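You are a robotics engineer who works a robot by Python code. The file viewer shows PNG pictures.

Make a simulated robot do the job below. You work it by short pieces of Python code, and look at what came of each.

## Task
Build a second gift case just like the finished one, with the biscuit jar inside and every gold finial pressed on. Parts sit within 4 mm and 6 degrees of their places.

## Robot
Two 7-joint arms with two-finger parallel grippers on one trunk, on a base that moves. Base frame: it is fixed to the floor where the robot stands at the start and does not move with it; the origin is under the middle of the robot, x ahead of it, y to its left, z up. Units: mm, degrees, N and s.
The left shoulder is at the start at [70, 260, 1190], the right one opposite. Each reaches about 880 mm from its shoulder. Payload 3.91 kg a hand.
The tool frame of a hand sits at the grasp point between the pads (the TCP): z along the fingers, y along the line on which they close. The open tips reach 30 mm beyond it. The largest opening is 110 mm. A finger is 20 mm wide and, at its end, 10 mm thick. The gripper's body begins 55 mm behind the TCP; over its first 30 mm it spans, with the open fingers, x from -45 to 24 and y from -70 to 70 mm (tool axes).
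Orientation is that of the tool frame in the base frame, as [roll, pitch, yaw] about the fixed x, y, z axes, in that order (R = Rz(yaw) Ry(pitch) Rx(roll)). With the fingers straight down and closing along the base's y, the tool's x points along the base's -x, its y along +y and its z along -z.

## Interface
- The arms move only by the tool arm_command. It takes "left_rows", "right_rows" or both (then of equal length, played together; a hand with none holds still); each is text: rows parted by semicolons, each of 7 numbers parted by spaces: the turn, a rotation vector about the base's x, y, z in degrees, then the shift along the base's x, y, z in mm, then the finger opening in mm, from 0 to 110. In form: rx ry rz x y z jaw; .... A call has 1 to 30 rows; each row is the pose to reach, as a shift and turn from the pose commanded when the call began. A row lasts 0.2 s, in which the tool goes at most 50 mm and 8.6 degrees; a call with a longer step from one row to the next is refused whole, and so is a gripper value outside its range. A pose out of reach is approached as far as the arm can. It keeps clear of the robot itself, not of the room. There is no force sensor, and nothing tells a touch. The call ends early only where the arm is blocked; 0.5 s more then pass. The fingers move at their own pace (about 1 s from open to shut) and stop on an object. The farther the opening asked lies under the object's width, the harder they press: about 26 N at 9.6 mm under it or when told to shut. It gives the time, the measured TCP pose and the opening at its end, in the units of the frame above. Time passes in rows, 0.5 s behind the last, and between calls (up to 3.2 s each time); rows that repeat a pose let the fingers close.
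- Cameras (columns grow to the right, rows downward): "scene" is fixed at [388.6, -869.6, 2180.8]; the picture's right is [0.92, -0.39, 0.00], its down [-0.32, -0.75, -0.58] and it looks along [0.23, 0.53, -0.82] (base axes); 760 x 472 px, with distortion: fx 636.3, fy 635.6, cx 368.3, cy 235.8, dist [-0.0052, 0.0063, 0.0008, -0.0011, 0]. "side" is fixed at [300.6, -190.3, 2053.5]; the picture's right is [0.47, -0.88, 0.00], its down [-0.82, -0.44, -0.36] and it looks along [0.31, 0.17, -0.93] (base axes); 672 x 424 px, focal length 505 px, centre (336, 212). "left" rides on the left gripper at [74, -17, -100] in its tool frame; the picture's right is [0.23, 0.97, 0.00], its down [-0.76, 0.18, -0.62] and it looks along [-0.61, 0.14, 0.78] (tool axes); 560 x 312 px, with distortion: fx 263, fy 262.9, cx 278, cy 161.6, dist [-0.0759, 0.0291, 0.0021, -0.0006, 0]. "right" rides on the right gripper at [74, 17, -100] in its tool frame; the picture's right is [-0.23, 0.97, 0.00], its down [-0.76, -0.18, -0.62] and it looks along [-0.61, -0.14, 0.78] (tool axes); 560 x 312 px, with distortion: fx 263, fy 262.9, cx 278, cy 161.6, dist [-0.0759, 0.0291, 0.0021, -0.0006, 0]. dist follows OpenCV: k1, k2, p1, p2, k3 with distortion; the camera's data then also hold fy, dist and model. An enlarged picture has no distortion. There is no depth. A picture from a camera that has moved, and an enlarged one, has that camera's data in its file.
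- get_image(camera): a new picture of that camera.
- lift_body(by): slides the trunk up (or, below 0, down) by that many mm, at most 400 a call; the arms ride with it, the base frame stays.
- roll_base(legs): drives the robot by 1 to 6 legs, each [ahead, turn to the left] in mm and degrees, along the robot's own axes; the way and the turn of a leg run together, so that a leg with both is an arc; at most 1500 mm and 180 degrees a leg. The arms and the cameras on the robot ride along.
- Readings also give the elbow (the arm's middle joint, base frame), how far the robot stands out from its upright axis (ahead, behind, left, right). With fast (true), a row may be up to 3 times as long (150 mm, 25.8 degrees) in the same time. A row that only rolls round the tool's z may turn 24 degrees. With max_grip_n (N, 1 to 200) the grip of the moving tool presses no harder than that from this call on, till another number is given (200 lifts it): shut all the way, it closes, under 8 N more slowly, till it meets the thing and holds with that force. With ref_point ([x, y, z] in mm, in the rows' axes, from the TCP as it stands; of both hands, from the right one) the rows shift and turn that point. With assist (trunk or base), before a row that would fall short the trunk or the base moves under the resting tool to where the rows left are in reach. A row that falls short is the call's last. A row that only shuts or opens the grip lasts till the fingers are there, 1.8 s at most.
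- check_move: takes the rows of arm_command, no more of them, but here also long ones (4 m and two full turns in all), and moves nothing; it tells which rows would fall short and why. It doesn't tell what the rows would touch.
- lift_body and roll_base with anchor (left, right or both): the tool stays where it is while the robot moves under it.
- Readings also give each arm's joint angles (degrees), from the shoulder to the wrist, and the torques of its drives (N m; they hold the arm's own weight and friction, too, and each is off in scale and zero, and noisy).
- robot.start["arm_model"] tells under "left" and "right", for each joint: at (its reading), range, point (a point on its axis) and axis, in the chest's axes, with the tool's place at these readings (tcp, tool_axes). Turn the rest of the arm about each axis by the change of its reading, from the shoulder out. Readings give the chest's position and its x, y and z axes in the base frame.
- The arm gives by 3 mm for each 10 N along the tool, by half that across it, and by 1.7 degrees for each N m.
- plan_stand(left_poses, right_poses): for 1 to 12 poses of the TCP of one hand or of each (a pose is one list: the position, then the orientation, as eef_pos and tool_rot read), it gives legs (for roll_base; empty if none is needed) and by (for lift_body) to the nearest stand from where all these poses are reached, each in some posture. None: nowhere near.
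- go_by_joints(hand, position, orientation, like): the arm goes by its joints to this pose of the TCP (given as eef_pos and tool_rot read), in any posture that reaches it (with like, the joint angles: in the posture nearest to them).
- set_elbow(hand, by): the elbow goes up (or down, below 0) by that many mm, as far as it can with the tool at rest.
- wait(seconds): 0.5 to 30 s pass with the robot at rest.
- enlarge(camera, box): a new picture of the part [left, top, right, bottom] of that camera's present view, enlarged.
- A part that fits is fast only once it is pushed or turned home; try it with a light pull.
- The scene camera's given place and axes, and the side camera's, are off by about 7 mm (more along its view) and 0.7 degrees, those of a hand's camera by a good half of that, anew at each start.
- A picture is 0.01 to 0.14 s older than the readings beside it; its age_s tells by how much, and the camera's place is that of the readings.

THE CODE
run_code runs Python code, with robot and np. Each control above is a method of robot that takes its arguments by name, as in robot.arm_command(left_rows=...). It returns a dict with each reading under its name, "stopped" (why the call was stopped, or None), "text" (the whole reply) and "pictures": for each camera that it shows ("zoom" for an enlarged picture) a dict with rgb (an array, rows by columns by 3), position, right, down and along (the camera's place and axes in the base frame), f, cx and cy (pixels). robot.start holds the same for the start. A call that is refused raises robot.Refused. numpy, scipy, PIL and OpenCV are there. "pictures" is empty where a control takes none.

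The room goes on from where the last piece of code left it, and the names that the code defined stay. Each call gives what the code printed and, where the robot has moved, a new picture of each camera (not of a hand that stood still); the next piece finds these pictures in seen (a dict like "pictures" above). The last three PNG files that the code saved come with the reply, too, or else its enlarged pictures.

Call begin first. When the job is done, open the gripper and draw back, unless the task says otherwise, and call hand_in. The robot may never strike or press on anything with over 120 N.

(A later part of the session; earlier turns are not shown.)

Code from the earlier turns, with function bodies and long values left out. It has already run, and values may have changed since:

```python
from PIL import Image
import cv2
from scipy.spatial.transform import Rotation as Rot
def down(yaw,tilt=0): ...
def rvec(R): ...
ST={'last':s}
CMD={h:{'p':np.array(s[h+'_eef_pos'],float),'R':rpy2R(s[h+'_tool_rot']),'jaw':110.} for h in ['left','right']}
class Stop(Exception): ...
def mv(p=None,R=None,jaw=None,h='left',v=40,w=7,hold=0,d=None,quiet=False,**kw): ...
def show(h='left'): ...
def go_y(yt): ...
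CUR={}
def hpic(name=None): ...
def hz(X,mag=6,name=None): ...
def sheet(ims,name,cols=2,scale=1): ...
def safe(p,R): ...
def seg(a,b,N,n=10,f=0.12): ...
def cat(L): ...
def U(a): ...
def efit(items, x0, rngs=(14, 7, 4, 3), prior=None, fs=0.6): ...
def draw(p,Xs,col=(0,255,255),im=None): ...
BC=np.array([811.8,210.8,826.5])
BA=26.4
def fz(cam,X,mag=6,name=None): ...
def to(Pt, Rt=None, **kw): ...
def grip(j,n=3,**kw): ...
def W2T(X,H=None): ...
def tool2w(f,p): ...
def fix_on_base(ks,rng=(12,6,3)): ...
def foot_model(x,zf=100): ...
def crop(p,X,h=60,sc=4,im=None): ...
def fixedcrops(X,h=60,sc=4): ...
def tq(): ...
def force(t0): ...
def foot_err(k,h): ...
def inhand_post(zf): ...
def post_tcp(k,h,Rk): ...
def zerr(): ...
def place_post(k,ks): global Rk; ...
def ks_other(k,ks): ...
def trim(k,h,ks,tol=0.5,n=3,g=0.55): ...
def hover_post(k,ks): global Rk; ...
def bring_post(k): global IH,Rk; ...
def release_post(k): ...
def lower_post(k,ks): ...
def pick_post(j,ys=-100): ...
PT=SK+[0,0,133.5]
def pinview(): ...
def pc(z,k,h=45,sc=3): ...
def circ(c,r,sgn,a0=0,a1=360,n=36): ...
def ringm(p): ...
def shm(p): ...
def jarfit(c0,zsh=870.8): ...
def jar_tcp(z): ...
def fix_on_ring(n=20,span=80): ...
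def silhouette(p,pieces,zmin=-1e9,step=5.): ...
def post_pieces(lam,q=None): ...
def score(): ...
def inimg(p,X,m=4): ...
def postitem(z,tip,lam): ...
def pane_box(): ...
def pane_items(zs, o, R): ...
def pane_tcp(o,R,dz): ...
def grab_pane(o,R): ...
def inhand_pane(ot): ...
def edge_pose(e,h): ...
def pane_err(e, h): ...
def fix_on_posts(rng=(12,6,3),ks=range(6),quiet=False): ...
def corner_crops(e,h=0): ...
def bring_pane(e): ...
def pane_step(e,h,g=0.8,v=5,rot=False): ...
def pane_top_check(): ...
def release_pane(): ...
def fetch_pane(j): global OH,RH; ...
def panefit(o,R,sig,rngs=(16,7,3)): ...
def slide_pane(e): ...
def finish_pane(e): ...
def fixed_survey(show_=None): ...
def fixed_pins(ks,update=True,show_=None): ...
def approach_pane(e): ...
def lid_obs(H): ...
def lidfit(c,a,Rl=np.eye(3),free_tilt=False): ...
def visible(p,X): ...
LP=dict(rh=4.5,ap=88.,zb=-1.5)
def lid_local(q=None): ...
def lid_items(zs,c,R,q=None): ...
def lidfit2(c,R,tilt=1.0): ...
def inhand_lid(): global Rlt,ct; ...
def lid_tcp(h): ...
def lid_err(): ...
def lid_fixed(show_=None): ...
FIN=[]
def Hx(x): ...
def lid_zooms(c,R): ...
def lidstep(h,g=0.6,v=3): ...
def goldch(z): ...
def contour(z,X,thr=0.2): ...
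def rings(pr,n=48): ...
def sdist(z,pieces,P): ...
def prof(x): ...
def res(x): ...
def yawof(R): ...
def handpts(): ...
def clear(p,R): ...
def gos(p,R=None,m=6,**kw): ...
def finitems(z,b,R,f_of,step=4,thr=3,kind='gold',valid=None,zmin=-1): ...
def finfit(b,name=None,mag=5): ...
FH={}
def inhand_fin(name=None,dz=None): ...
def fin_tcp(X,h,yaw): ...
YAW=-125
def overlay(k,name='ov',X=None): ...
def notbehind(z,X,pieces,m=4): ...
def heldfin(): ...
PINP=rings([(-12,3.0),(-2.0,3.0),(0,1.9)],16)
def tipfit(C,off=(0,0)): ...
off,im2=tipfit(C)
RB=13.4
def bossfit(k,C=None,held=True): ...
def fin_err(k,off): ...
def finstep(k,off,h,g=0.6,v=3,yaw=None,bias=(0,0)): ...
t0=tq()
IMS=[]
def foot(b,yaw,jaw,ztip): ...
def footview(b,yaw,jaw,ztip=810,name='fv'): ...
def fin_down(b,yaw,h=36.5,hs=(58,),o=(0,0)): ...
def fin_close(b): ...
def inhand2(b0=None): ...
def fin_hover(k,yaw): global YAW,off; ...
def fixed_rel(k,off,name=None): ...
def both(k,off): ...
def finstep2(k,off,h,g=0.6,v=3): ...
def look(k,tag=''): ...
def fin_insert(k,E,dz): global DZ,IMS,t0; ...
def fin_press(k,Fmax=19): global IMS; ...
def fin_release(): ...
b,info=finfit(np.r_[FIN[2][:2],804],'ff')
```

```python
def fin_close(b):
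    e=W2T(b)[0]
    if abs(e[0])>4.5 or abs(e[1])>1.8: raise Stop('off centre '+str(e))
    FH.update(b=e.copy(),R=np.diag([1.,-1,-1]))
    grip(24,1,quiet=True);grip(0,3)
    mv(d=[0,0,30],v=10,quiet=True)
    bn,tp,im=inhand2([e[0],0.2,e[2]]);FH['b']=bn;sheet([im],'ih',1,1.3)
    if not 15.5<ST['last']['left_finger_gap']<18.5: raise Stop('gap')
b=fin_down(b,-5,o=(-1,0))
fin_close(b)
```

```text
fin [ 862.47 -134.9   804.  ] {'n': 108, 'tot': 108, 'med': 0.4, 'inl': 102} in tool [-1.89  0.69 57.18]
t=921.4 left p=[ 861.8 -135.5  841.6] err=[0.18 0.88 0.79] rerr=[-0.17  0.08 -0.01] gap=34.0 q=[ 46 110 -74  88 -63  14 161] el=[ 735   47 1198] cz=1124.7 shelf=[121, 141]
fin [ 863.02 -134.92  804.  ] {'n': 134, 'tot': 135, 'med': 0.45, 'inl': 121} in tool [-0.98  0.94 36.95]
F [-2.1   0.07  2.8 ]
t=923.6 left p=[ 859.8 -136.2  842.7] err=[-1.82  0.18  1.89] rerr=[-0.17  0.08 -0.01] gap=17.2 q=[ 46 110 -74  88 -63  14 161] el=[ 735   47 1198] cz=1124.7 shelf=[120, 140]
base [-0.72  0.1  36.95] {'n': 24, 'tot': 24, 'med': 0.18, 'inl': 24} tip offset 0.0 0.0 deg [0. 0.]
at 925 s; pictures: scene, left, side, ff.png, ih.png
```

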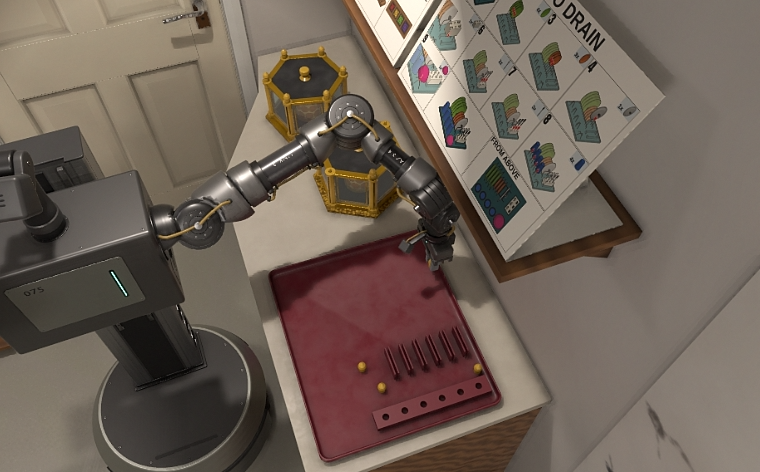

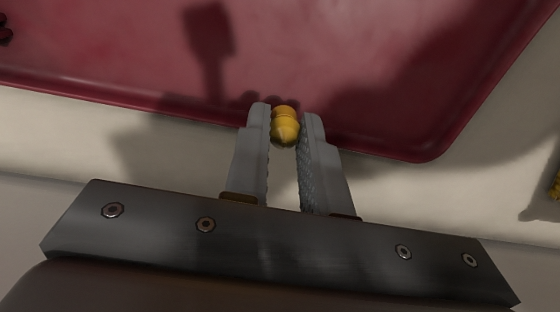

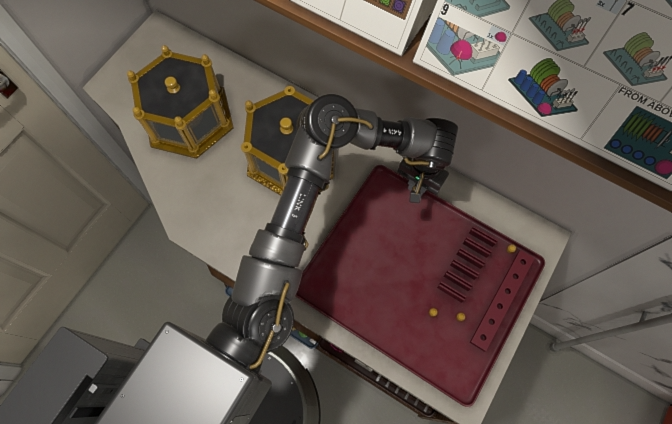

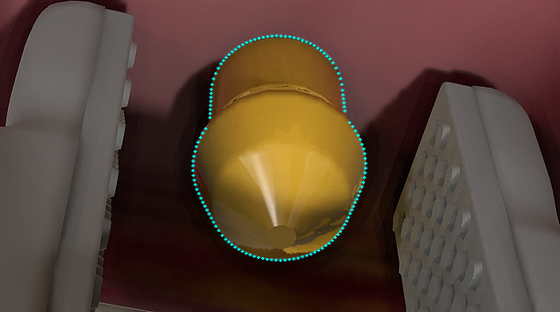

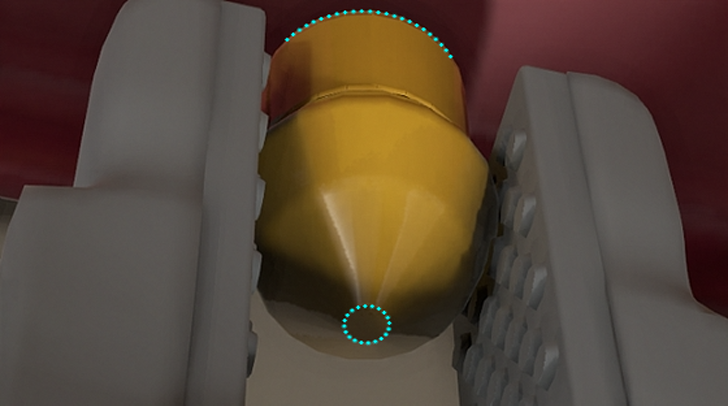

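```python
def fin_hover(k,yaw):
    global YAW,off
    YAW=yaw
    gos(*fin_tcp(PT[k],50,YAW),quiet=True,m=4,v=25)
    hpic();to(*fin_tcp(PT[k],27,YAW),v=10)
    C,im,info=bossfit(k);off,im2=tipfit(C)
    if np.linalg.norm(off)>1.7: Image.fromarray(im2).save('tip.png');raise Stop('tip')
    e,_=fin_err(k,off);rr=rvec(CUR['R']@down(YAW).T)
    mv(CMD['left']['p']+np.r_[-0.7*e[:2],13-e[2]],Rot.from_rotvec(-0.5*rr,degrees=True).as_matrix()@CMD['left']['R'],v=3,quiet=True)
    finstep2(k,off,4)
    E,dz,ims=both(k,off)
    Image.fromarray(np.hstack([ims[0][:,60:500],im2]+[cv2.resize(i,(312,312)) for i in ims[1:]])).save('bf.png');return E,dz
gos([835,-135,930],quiet=True);gos([820,-135,960],down(-110),quiet=True);gos([820,-135,1045],down(-120))
go_y(460)
E,dz=fin_hover(0,-120)
```

```text
t=930.5 left p=[ 818.3 -134.5 1046.2] err=[-1.7  0.5  1.2] rerr=[ 0.09 -0.05 -0.1 ] gap=17.2 q=[ 21 134 -48  98 -64  37  52] el=[ 659   51 1357] cz=1124.8 shelf=[35, 35]
roll [125.1, 461.1, -91.9] None [445.0, 284.0, 778.0, 477.0]
t=935.6 left p=[ 910.6  261.1 1022.7] err=[ 0.    0.1  -0.71] rerr=[-0.2  -0.36 -0.35] gap=17.3 q=[ 13 127 -53  78 -61  42  40] el=[ 699  399 1331] cz=1124.2 shelf=[25, 38]
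tip rel boss [ 0.11 -0.63] {'n': 45, 'tot': 60, 'med': 0.5, 'inl': 34}
  fin-pin [ 0.93 -0.4  26.66] boss [-0.48  1.55] {'n': 79, 'tot': 81, 'med': 0.24, 'inl': 75}
  fin-pin [ 0.67  0.03 13.32] boss [-0.7   0.24] {'n': 75, 'tot': 79, 'med': 0.41, 'inl': 63}
   scene fin-pin [1.77 2.38] 37 33 33 True
   side fin-pin [2.28 1.71] 37 20 24 True
  => offset [ 1.06  0.92 14.97] dz 1.65 resid [ 0.5  0.1 -0.   0.1 -0.7 -0.2  1.4]
  fin-pin [ 1.02 -0.91  2.81] boss [-1.    0.33] {'n': 46, 'tot': 61, 'med': 0.56, 'inl': 35}
   scene fin-pin [2.05 1.54] 36 25 33 True
   side fin-pin [2.23 0.63] 36 22 24 True
  => offset [ 1.3  -0.02  4.4 ] dz 1.59 resid [ 0.2  0.1 -0.2 -0.2 -0.1  0.   1.3]
at 938 s; pictures: scene, right, left, side, bf.png
```

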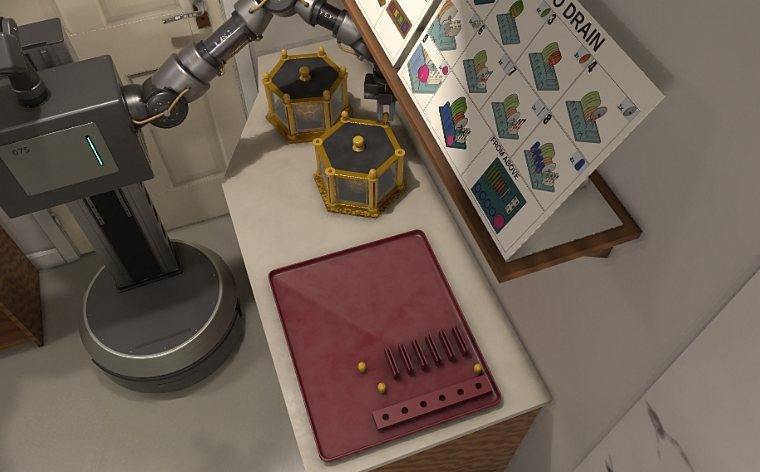

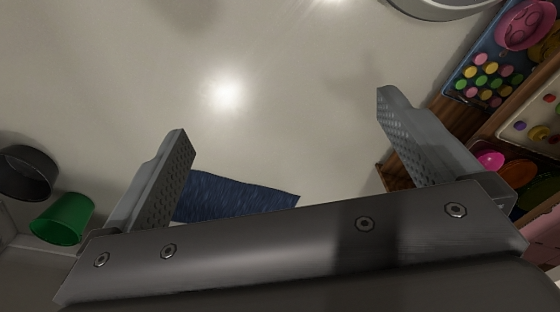

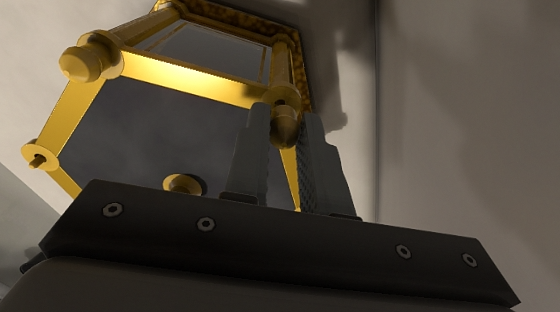

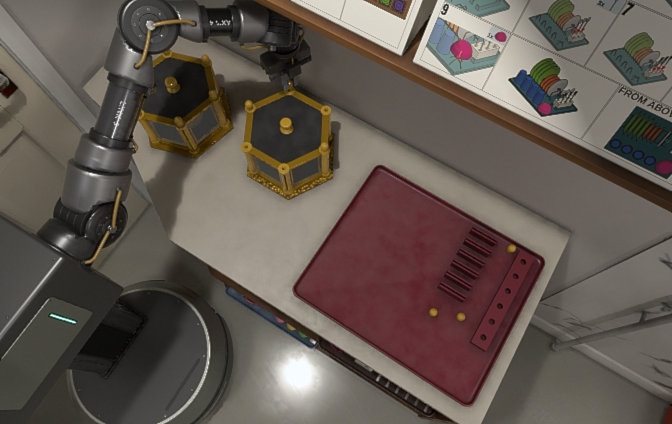

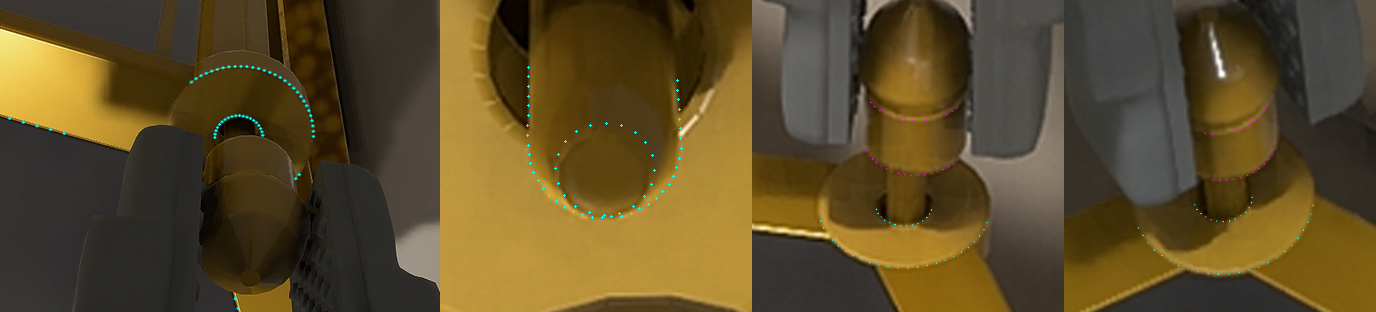

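```python
def fin_trim(k,E,dz,tol=0.9):
    for i in range(4):
        if np.linalg.norm(E[:2])<tol: return E,dz
        hn=1.8 if E[2]>3.5 else 5.0
        mv(d=np.r_[-0.75*E[:2],hn-E[2]],v=2,quiet=True);E,dz,ims=both(k,off)
    if np.linalg.norm(E[:2])>tol: raise Stop('align')
    return E,dz
E,dz=fin_trim(0,E,dz)
h,F=fin_insert(0,E,dz)
```

```text
Traceback (most recent call last):
  File "code135", line 5, in fin_trim
    mv(d=np.r_[-0.75*E[:2],hn-E[2]],v=2,quiet=True);E,dz,ims=both(k,off)
                                                             ~~~~^^^^^^^
  File "code128", line 23, in both
    e,im=fin_err(k,off);o,ims=fixed_rel(k,off)
         ~~~~~~~^^^^^^^
  File "code119", line 28, in fin_err
    C,im,info=bossfit(k);e=T2W(FH['b'])[0]-(C+[off[0],off[1],10]);print('  fin-pin',e,'boss',(C-PT[k])[:2],info);return e,im
              ~~~~~~~^^^
  File "code119", line 25, in bossfit
    if info['inl']<15: raise Stop('boss fit '+str(info))
                       ^^^^^^^^^^^^^^^^^^^^^^^^^^^^^^^^^
Stop: boss fit {'n': 16, 'tot': 54, 'med': 0.58, 'inl': 12}
at 939 s; pictures: scene, left, side, 2379_zoom.png
```

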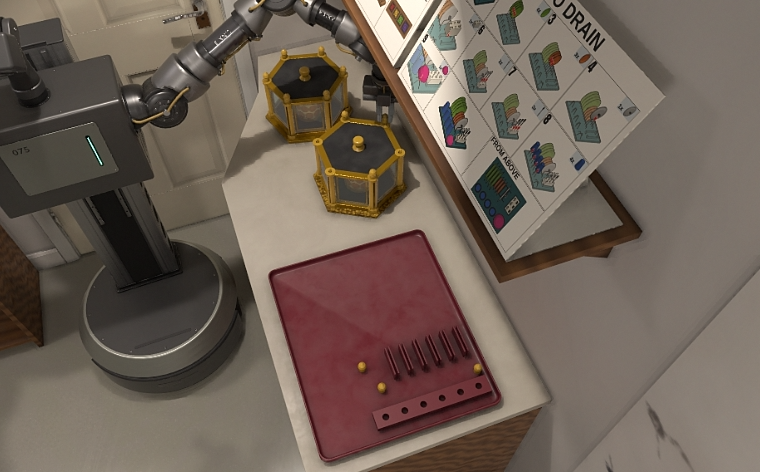

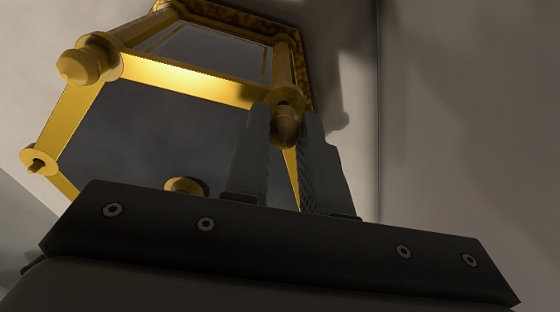

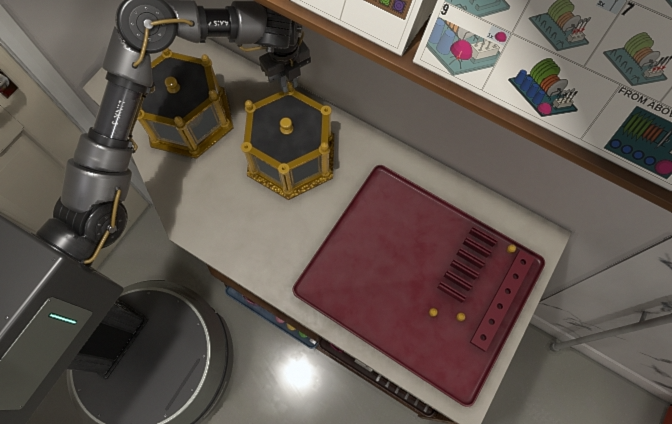

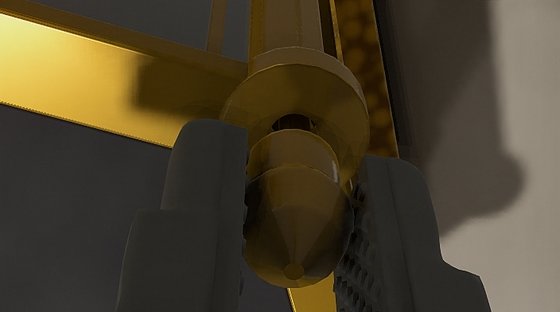

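```python
def bossfit(k,C=None,held=True):
    hpic();C=np.r_[PT[k][:2],949.3] if C is None else C.copy()
    a0=BA+60*k-0.1;u=lambda a:np.array([np.cos(np.radians(a)),np.sin(np.radians(a)),0])
    for it in range(2):
        z=hz(C-u(a0)*6,3.6)
        occ=heldfin() if held else []
        v=z['position']-C;v=v/np.linalg.norm(v[:2])
        Xr,Tr,Nr=circ([0,0,0],RB,-1,a0-85,a0+85,40);near=(-Nr[:,:2]@v[:2])>0.15
        L=[(Xr[~near],Tr[~near],Nr[~near]),circ([0,0,0],RB,-1,a0+168,a0+192,7)]
        for sg in(1,-1):
            n=u(a0+sg*30);t=u(a0+sg*120);o=-n*(95.263-LP['ap'])+[0,0,LP['zb']]
            L.append(seg(o+t*13,o+t*65,n,24,0))
        its=[]
        for (X,T,N),o,oc in((cat(L),dict(kind='gold',pol=1,thr=3),[PINP+C+[0,0,10]]),((Xr[near],Tr[near],Nr[near]),dict(kind='lum',pol=0,thr=1.0),[]),(circ([0,0,0],LP['rh'],1,n=40),dict(kind='lum',pol=1,thr=1.5),None)):
            if len(X)==0: continue
            kk=notbehind(z,X+C,occ+(oc or []))&visible(z,X+C)&inimg(z,X+C)
            if oc is None: kk&=notbehind(z,X+C,[rings([(0,3.3),(8,3.3),(10,2.2)],16)+C],1)
            if kk.sum()>3: its.append((z,(lambda x,X=X[kk],T=T[kk],N=N[kk],C=C:(X+C+[x[0],x[1],0],T,N)),o))
        x,info=efit(its,[0,0],rngs=(12,7,4,3) if it==0 else (4,3),prior=lambda x:np.array(x)/6)
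        im=z['rgb'].copy()
        for i_ in its: im=draw(z,i_[1](x)[0],im=im)
        C=C+[x[0],x[1],0]
        if np.linalg.norm(x)<1.0: break
    if info['inl']<15: Image.fromarray(im).save('bfail.png');raise Stop('boss fit '+str(info))
    return C,im,info
E,dz,ims=both(0,off)
Image.fromarray(np.hstack([ims[0]]+[cv2.resize(i,(312,312)) for i in ims[1:]])).save('bf.png')
```

```text
fin-pin [-1.2  -0.99 -0.56] boss [-1.74  0.77] {'n': 55, 'tot': 58, 'med': 0.22, 'inl': 51}
   scene fin-pin [-0.15  0.97] 35 29 33 True
   side fin-pin [-1.83  0.63] 33 11 24 False
  => offset [-0.92 -0.27  0.75] dz 1.31 resid [ 0.3  0.1 -0.5 -0.1  1.1]
at 939 s; pictures: bf.png
```

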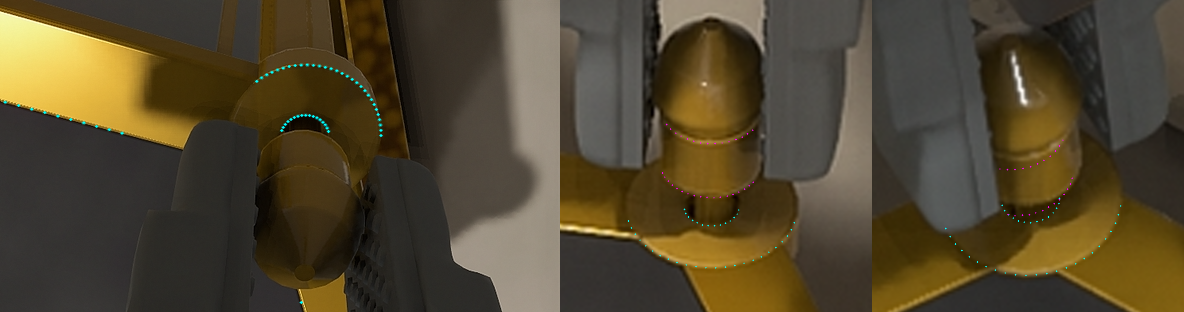

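```python
h,F=fin_insert(0,E,dz)
Image.open('press.png').save('ins.png')
if h<-9: fin_press(0)
```

```text
in h -2.57 F [ 0.7  -0.4  -0.68] zerr 1.0 gap 17.2
    dn h -6.2 F [ 0.39 -0.23 -0.2 ] zerr 1.0 gap 17.2
    dn h -10.64 F [-0.5  -0.31  0.47] zerr -0.1 gap 17.2
    dn h -9.8 F [ 3.11 -1.48  6.1 ] zerr 4.6 gap 17.2
    press h -9.89 F [ 2.71 -0.66 10.32] zerr 7.5 gap 17.2
    press h -9.68 F [ 4.41 -1.52 14.19] zerr 10.5 gap 17.2
    press h -10.29 F [ 3.21 -0.68 18.72] zerr 13.3 gap 17.2
    press h -11.0 F [ 5.32 -1.54 21.14] zerr 15.9 gap 17.5
    unload h -10.91 F [-1.08 -0.41  0.36] zerr -0.9 gap 16.9
    pull h -6.37 F [ 0.68 -0.24 -2.85] zerr 0.3 gap 16.9
    reseat h -11.43 F [ 2.84 -1.67  6.81] zerr 4.6 gap 16.9
    unload h -11.29 F [ 1.12 -0.32  0.62] zerr 0.3 gap 16.9
at 949 s; pictures: scene, left, side, ins.png, press.png
```

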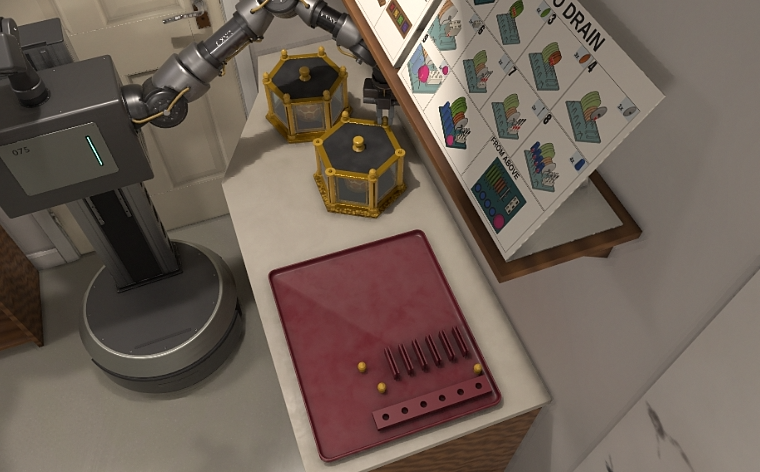

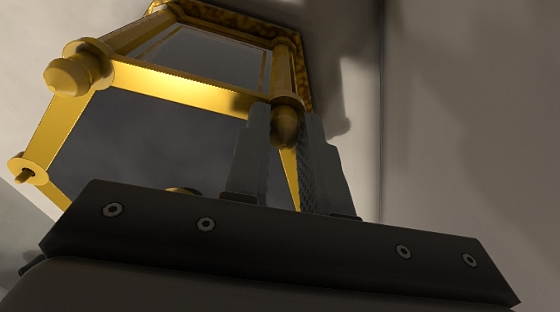

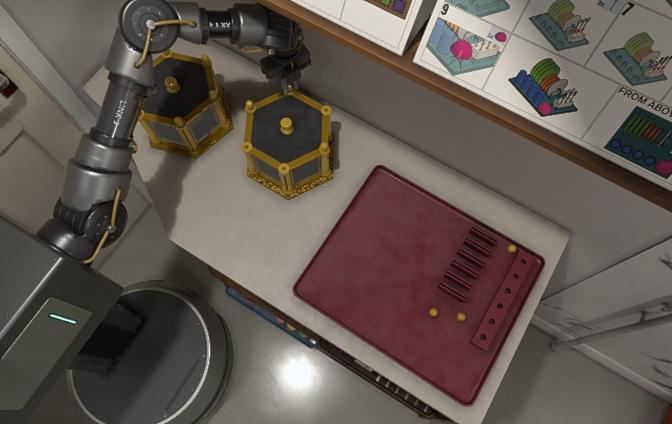

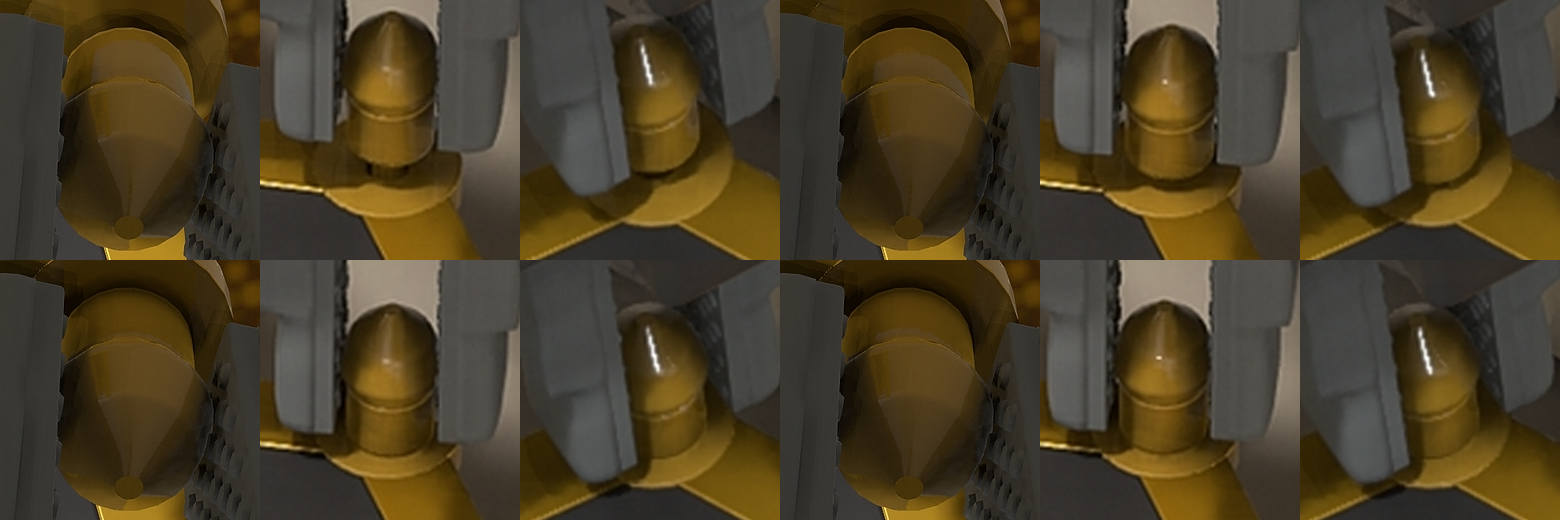

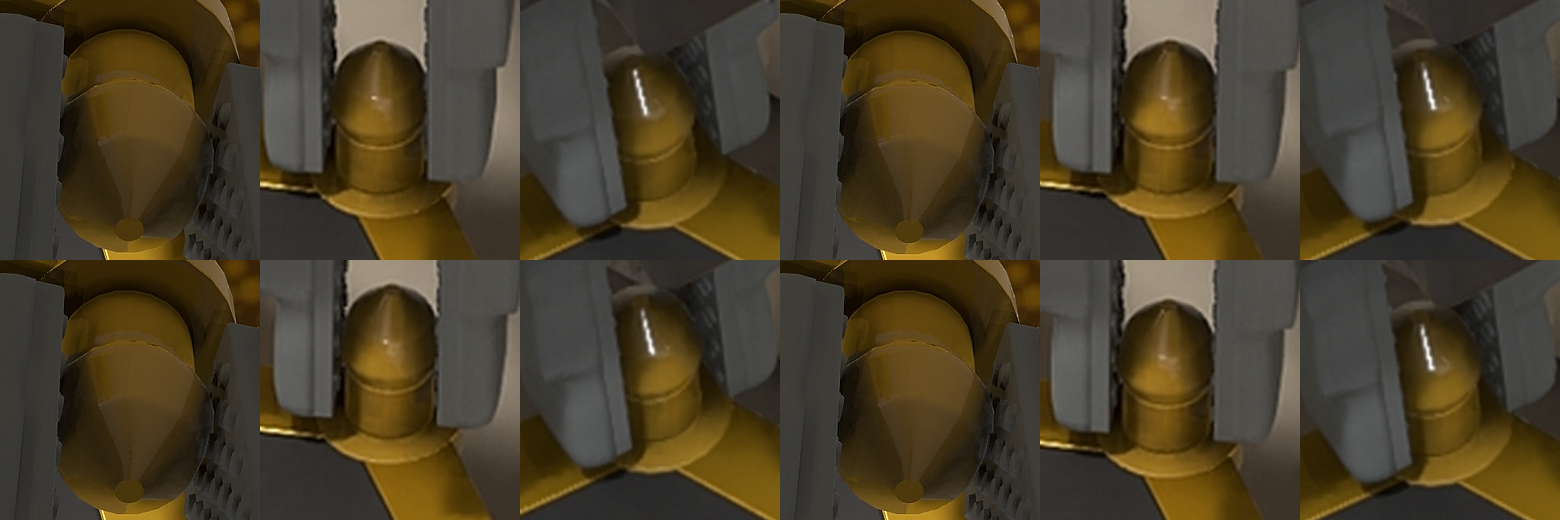

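```python
fin_release()
gos([790,215,1048],down(-120),quiet=True,m=4)
a=fz('scene',BC+[0,0,70],4.2,'sc')
go_y(40)
gos([FIN[3][0],FIN[3][1],1000],down(-125),quiet=True)
gos([FIN[3][0],FIN[3][1],900])
b,info=finfit(np.r_[FIN[3][:2],804],'ff')
footview(b,-125,34)
```

```text
t=952.8 left p=[ 910.1  260.3 1043.4] err=[ 0.96 -0.6  -0.7 ] rerr=[ 0.17 -0.19 -0.07] gap=34.2 q=[ 12 129 -51  77 -63  45  38] el=[ 692  398 1343] cz=1124.9 shelf=[24, 30]
roll [105.4, 37.6, -92.2] None [449.0, 284.0, 734.0, 477.0]
t=960.2 left p=[ 599.4 -305.2  902.9] err=[0.46 1.47 2.9 ] rerr=[-0.06 -0.08  0.1 ] gap=34.2 q=[-14 119  -7 130 -56   9 102] el=[ 695 -126 1295] cz=1124.5 shelf=[43, 63]
fin [ 599.46 -308.37  804.  ] {'n': 85, 'tot': 85, 'med': 0.4, 'inl': 77} in tool [-2.75  1.47 98.41]
at 960 s; pictures: scene, right, left, side, sc.png, ff.png, fv.png
```

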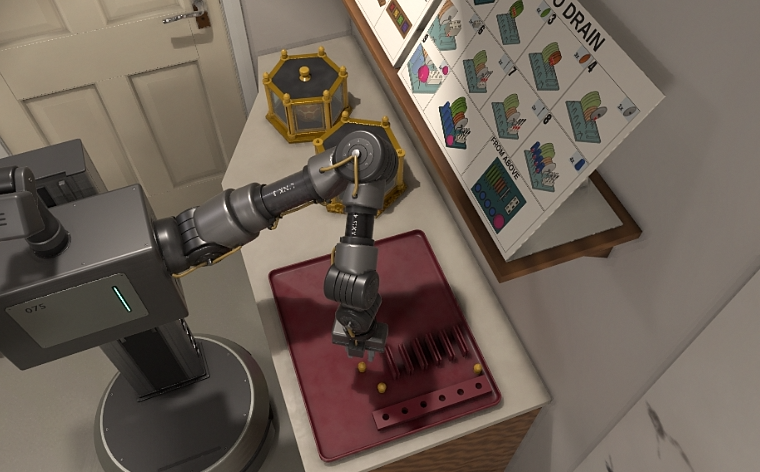

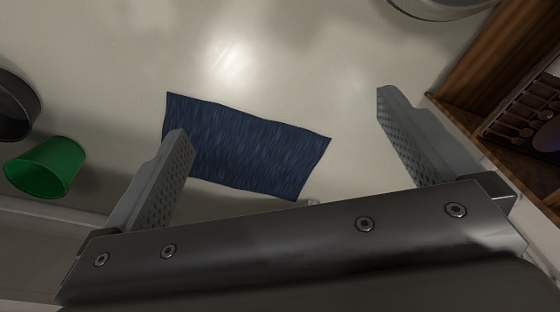

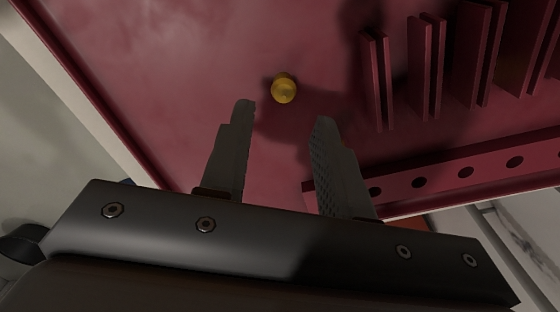

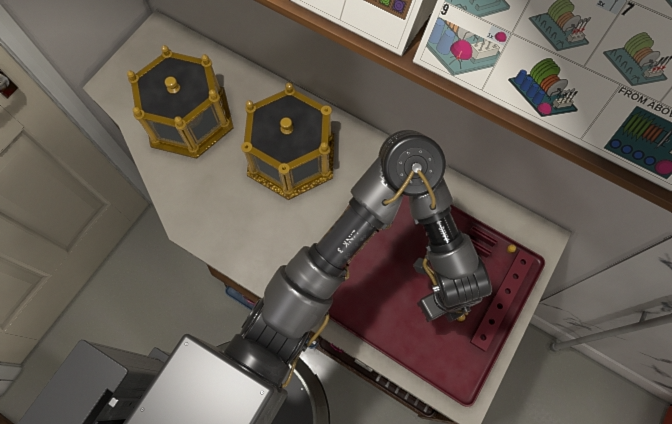

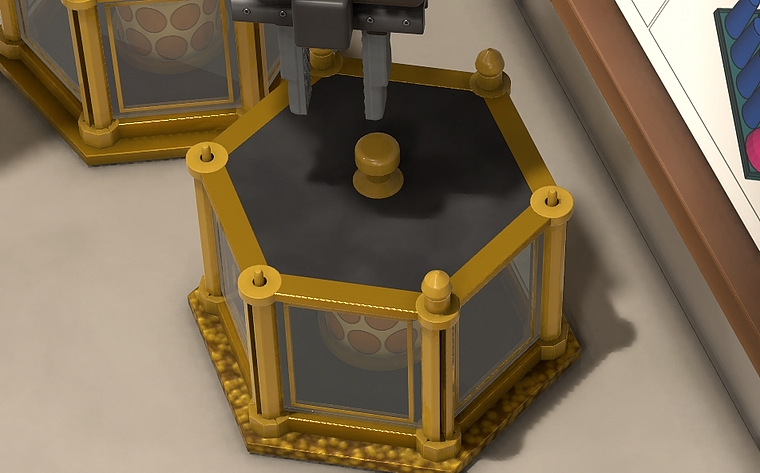

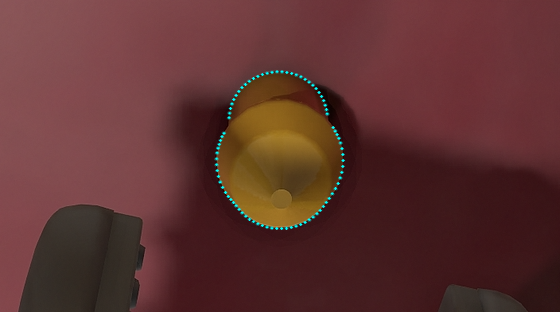

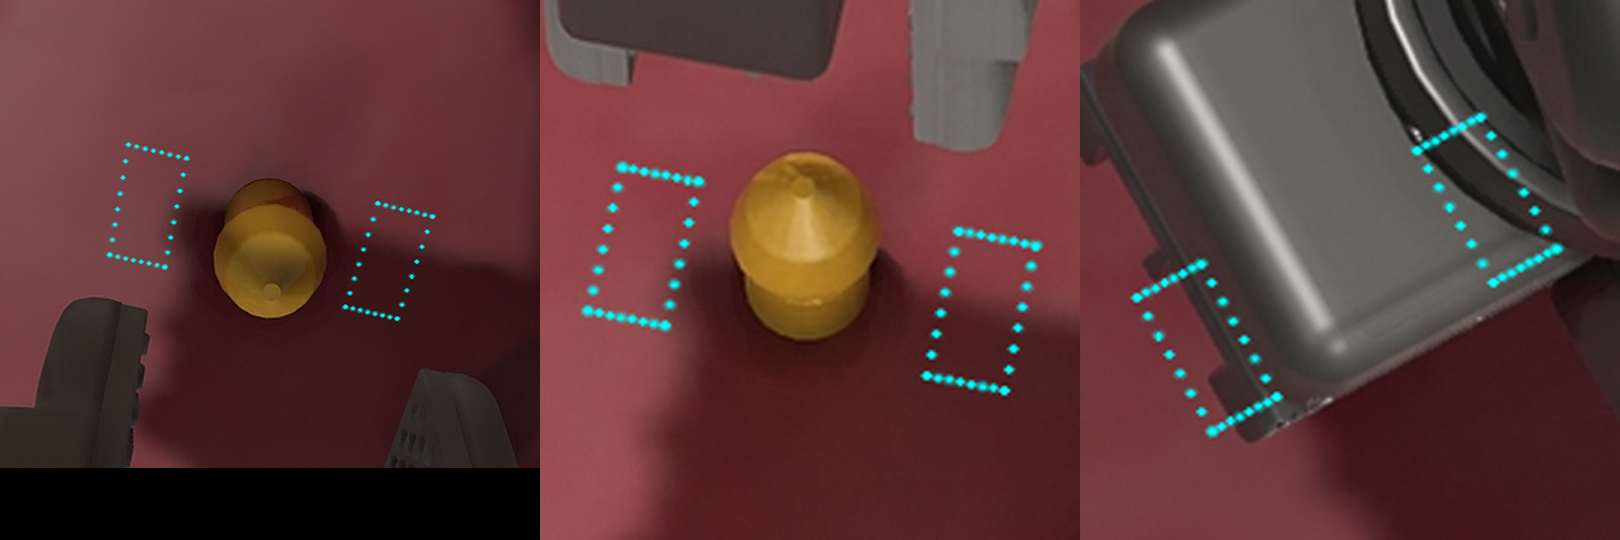

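```python
safe(np.r_[b[:2],840],down(-125))
b=fin_down(b,-125)
fin_close(b)
```

```text
fin [ 599.26 -307.96  804.  ] {'n': 98, 'tot': 114, 'med': 0.51, 'inl': 72} in tool [ 1.   -1.88 55.76]
t=962.4 left p=[ 600.  -305.7  841.4] err=[1.99 2.88 1.07] rerr=[-0.05  0.03  0.06] gap=34.2 q=[-27 115  -3 127 -52   0 100] el=[ 703 -153 1253] cz=1124.5 shelf=[75, 95]
fin [ 599.64 -307.65  804.  ] {'n': 134, 'tot': 134, 'med': 0.62, 'inl': 101} in tool [-1.13  0.55 37.1 ]
F [-0.8  -0.81 -2.08]
t=964.5 left p=[ 600.2 -305.9  841.1] err=[2.19 2.68 0.77] rerr=[-0.05  0.03  0.06] gap=17.5 q=[-27 115  -3 127 -52   0 100] el=[ 703 -153 1253] cz=1124.5 shelf=[75, 95]
base [-1.34  0.16 37.1 ] {'n': 24, 'tot': 24, 'med': 0.25, 'inl': 24} tip offset 0.1 0.0 deg [0.2 0. ]
at 966 s; pictures: scene, left, side, ff.png, ih.png
```

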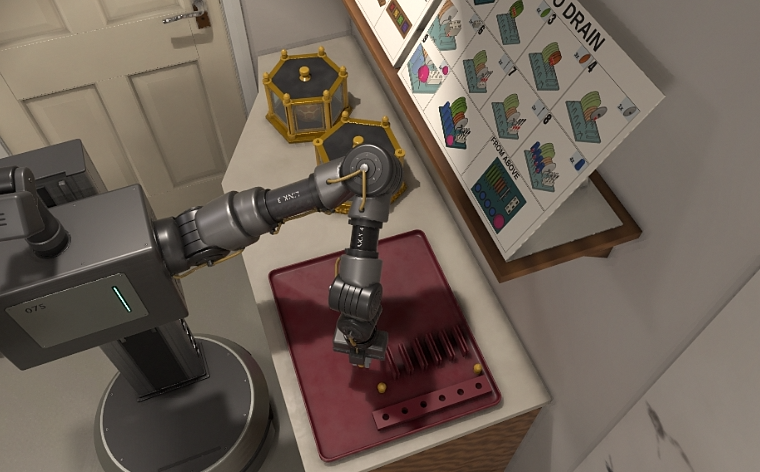

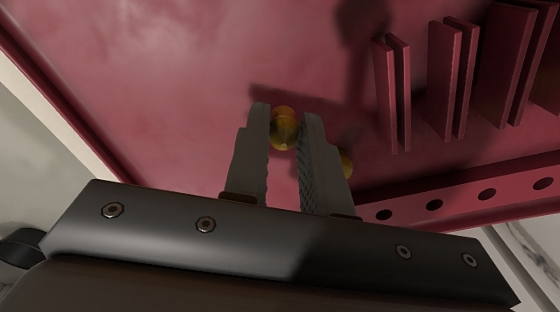

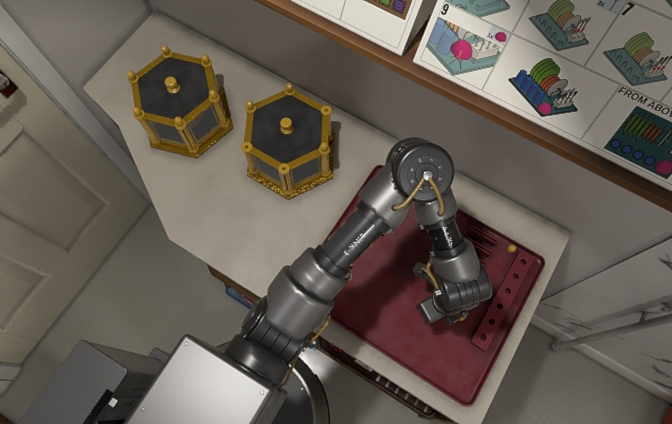

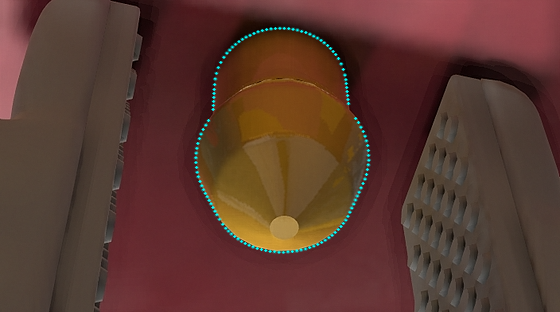

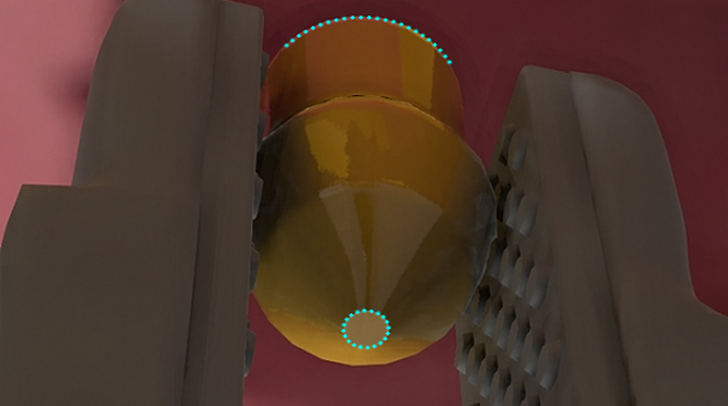

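```python
gos([620,-300,940],quiet=True);gos([760,-230,1045],down(-120))
go_y(410)
E,dz=fin_hover(5,-120)
```

```text
t=968.2 left p=[ 758.8 -229.6 1043.5] err=[-1.2  0.4 -1.5] rerr=[-0.14 -0.04 -0.3 ] gap=17.5 q=[ 17 133 -36 107 -64  35  67] el=[ 657   -4 1361] cz=1123.8 shelf=[32, 44]
roll [124.9, 410.0, -92.1] None [448.0, 284.0, 721.0, 477.0]
t=973.8 left p=[ 904.3  149.8 1024.8] err=[-0.4   2.35  0.95] rerr=[-0.47  0.05 -0.11] gap=17.5 q=[  2 126 -42  74 -61  45  44] el=[ 700  302 1327] cz=1124.0 shelf=[25, 39]
tip rel boss [ 0.07 -0.45] {'n': 55, 'tot': 60, 'med': 0.28, 'inl': 52}
  fin-pin [ 1.15 -1.93 27.95] boss [-0.79  0.51] {'n': 87, 'tot': 88, 'med': 0.22, 'inl': 83}
  fin-pin [-0.97  0.17 12.25] boss [-0.44  0.24] {'n': 68, 'tot': 70, 'med': 0.33, 'inl': 60}
   scene fin-pin [1.31 0.4 ] 34 14 35 False
   side fin-pin [0.32 1.68] 30 21 22 True
  => offset [-0.68  1.06 13.79] dz 1.54 resid [ 0.2  0.2 -0.3 -0.3  1.3]
  fin-pin [ 0.03 -0.15  2.01] boss [ 0.28 -0.21] {'n': 46, 'tot': 47, 'med': 0.14, 'inl': 38}
   scene fin-pin [0.97 2.18] 37 26 35 True
   side fin-pin [1.18 1.13] 33 21 22 True
  => offset [0.28 0.72 3.57] dz 1.56 resid [ 0.1  0.1 -0.1 -0.4 -0.1  0.2  1.3]
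at 977 s; pictures: scene, right, left, side, bf.png
```

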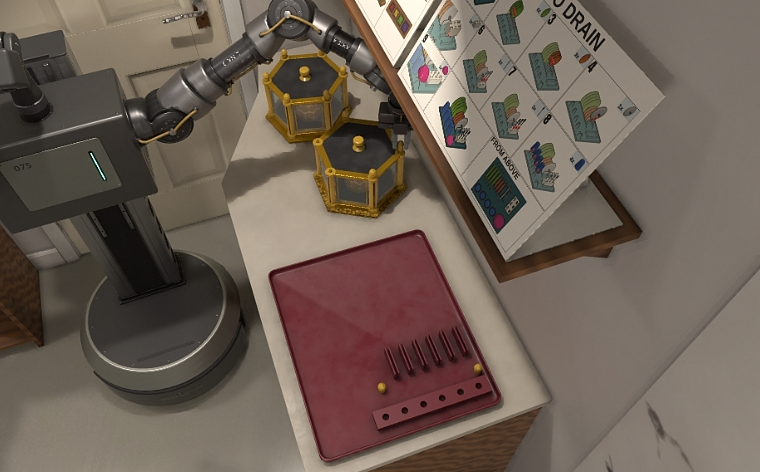

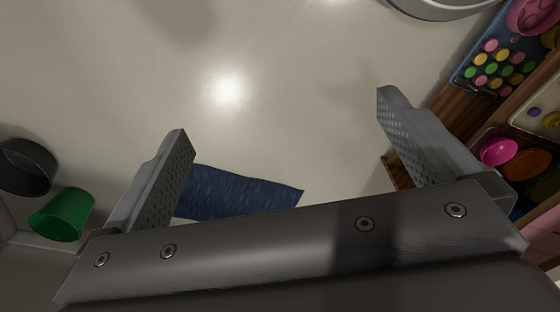

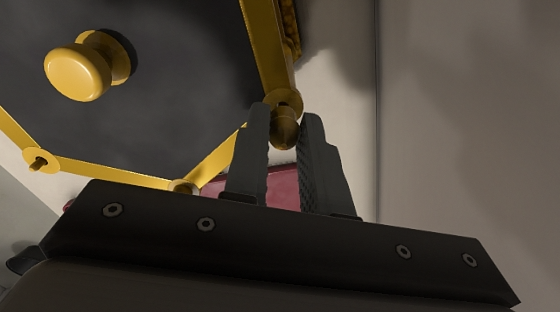

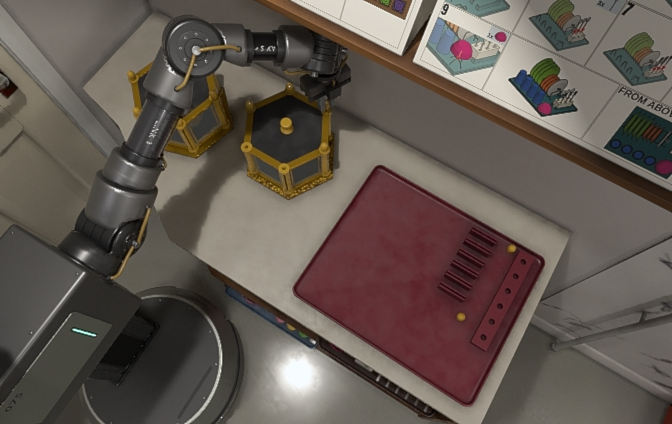

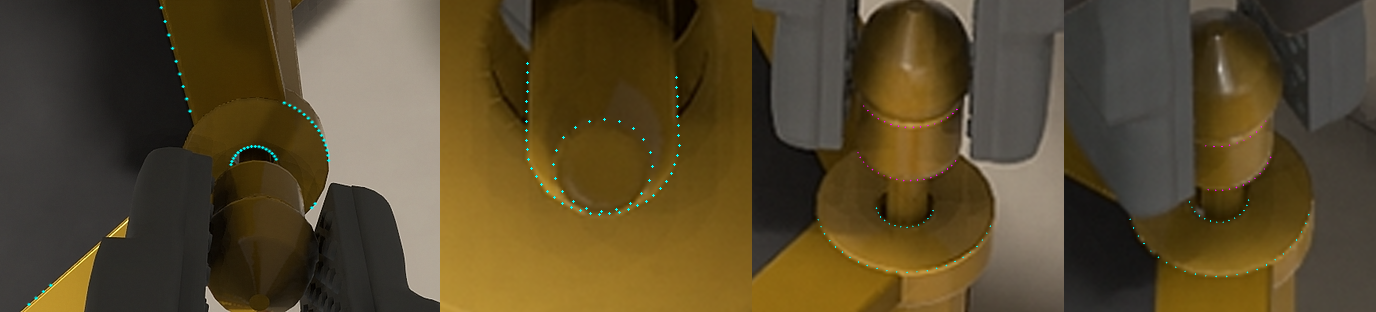

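```python
def fin_press(k,Fmax=18):
    global IMS
    IMS=[];F=force(t0);n=0
    for i in range(5):
        if F[2]>Fmax: break
        mv(d=[0.3,0,-3],v=2,quiet=True);h,F,ze=look(k,'press');n+=1
        if ze>13: break
    IMS=IMS[-1:];ze=ST['last']['left_eef_pos'][2]-CMD['left']['p'][2]
    mv(d=[-0.3*n,0,ze-0.3],v=3,quiet=True);h0,F,ze=look(k,'unload')
    mv(d=[0,0,2.5],v=1.5,quiet=True);h1,F,ze=look(k,'pull')
    if h1-h0<1.4 and F[2]>-5:
        IMS.pop();mv(d=[0,0,1.5],v=1.5,quiet=True);h1,F,ze=look(k,'pull')
    mv(d=[0,0,-(h1-h0)+ze-5],v=2,quiet=True);h2,F,ze=look(k,'reseat')
    mv(d=[0,0,ze-0.3],v=2,quiet=True);look(k,'unload');IMS.pop(-2)
    sheet(IMS,'press',2)
h,F=fin_insert(5,E,dz)
Image.open('press.png').save('ins.png')
if h<-9: fin_press(5)
```

```text
in h -3.3 F [ 0.97  0.38 -1.19] zerr -0.0 gap 17.5
    dn h -6.04 F [ 0.05 -0.01 -0.19] zerr 0.7 gap 17.5
    dn h -9.8 F [-0.04  0.2  -0.64] zerr 0.3 gap 17.5
    dn h -10.11 F [ 2.14 -0.54  4.6 ] zerr 3.6 gap 17.5
    press h -10.11 F [ 1.95 -1.89  8.29] zerr 6.6 gap 17.5
    press h -10.5 F [ 0.32 -0.32 12.57] zerr 9.6 gap 17.5
    press h -10.55 F [ 3.17 -0.74 17.67] zerr 12.5 gap 17.5
    press h -11.15 F [ 4.73 -0.65 17.72] zerr 15.6 gap 17.6
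    unload h -10.69 F [0.66 0.07 0.05] zerr 0.1 gap 17.5
    pull h -8.81 F [ 1.56 -0.7  -2.49] zerr -1.3 gap 17.5
    reseat h -11.25 F [ 2.72 -1.14  5.72] zerr 4.9 gap 17.5
    unload h -11.16 F [ 1.47 -0.73  0.47] zerr 0.4 gap 17.5
at 987 s; pictures: scene, left, side, ins.png, press.png
```

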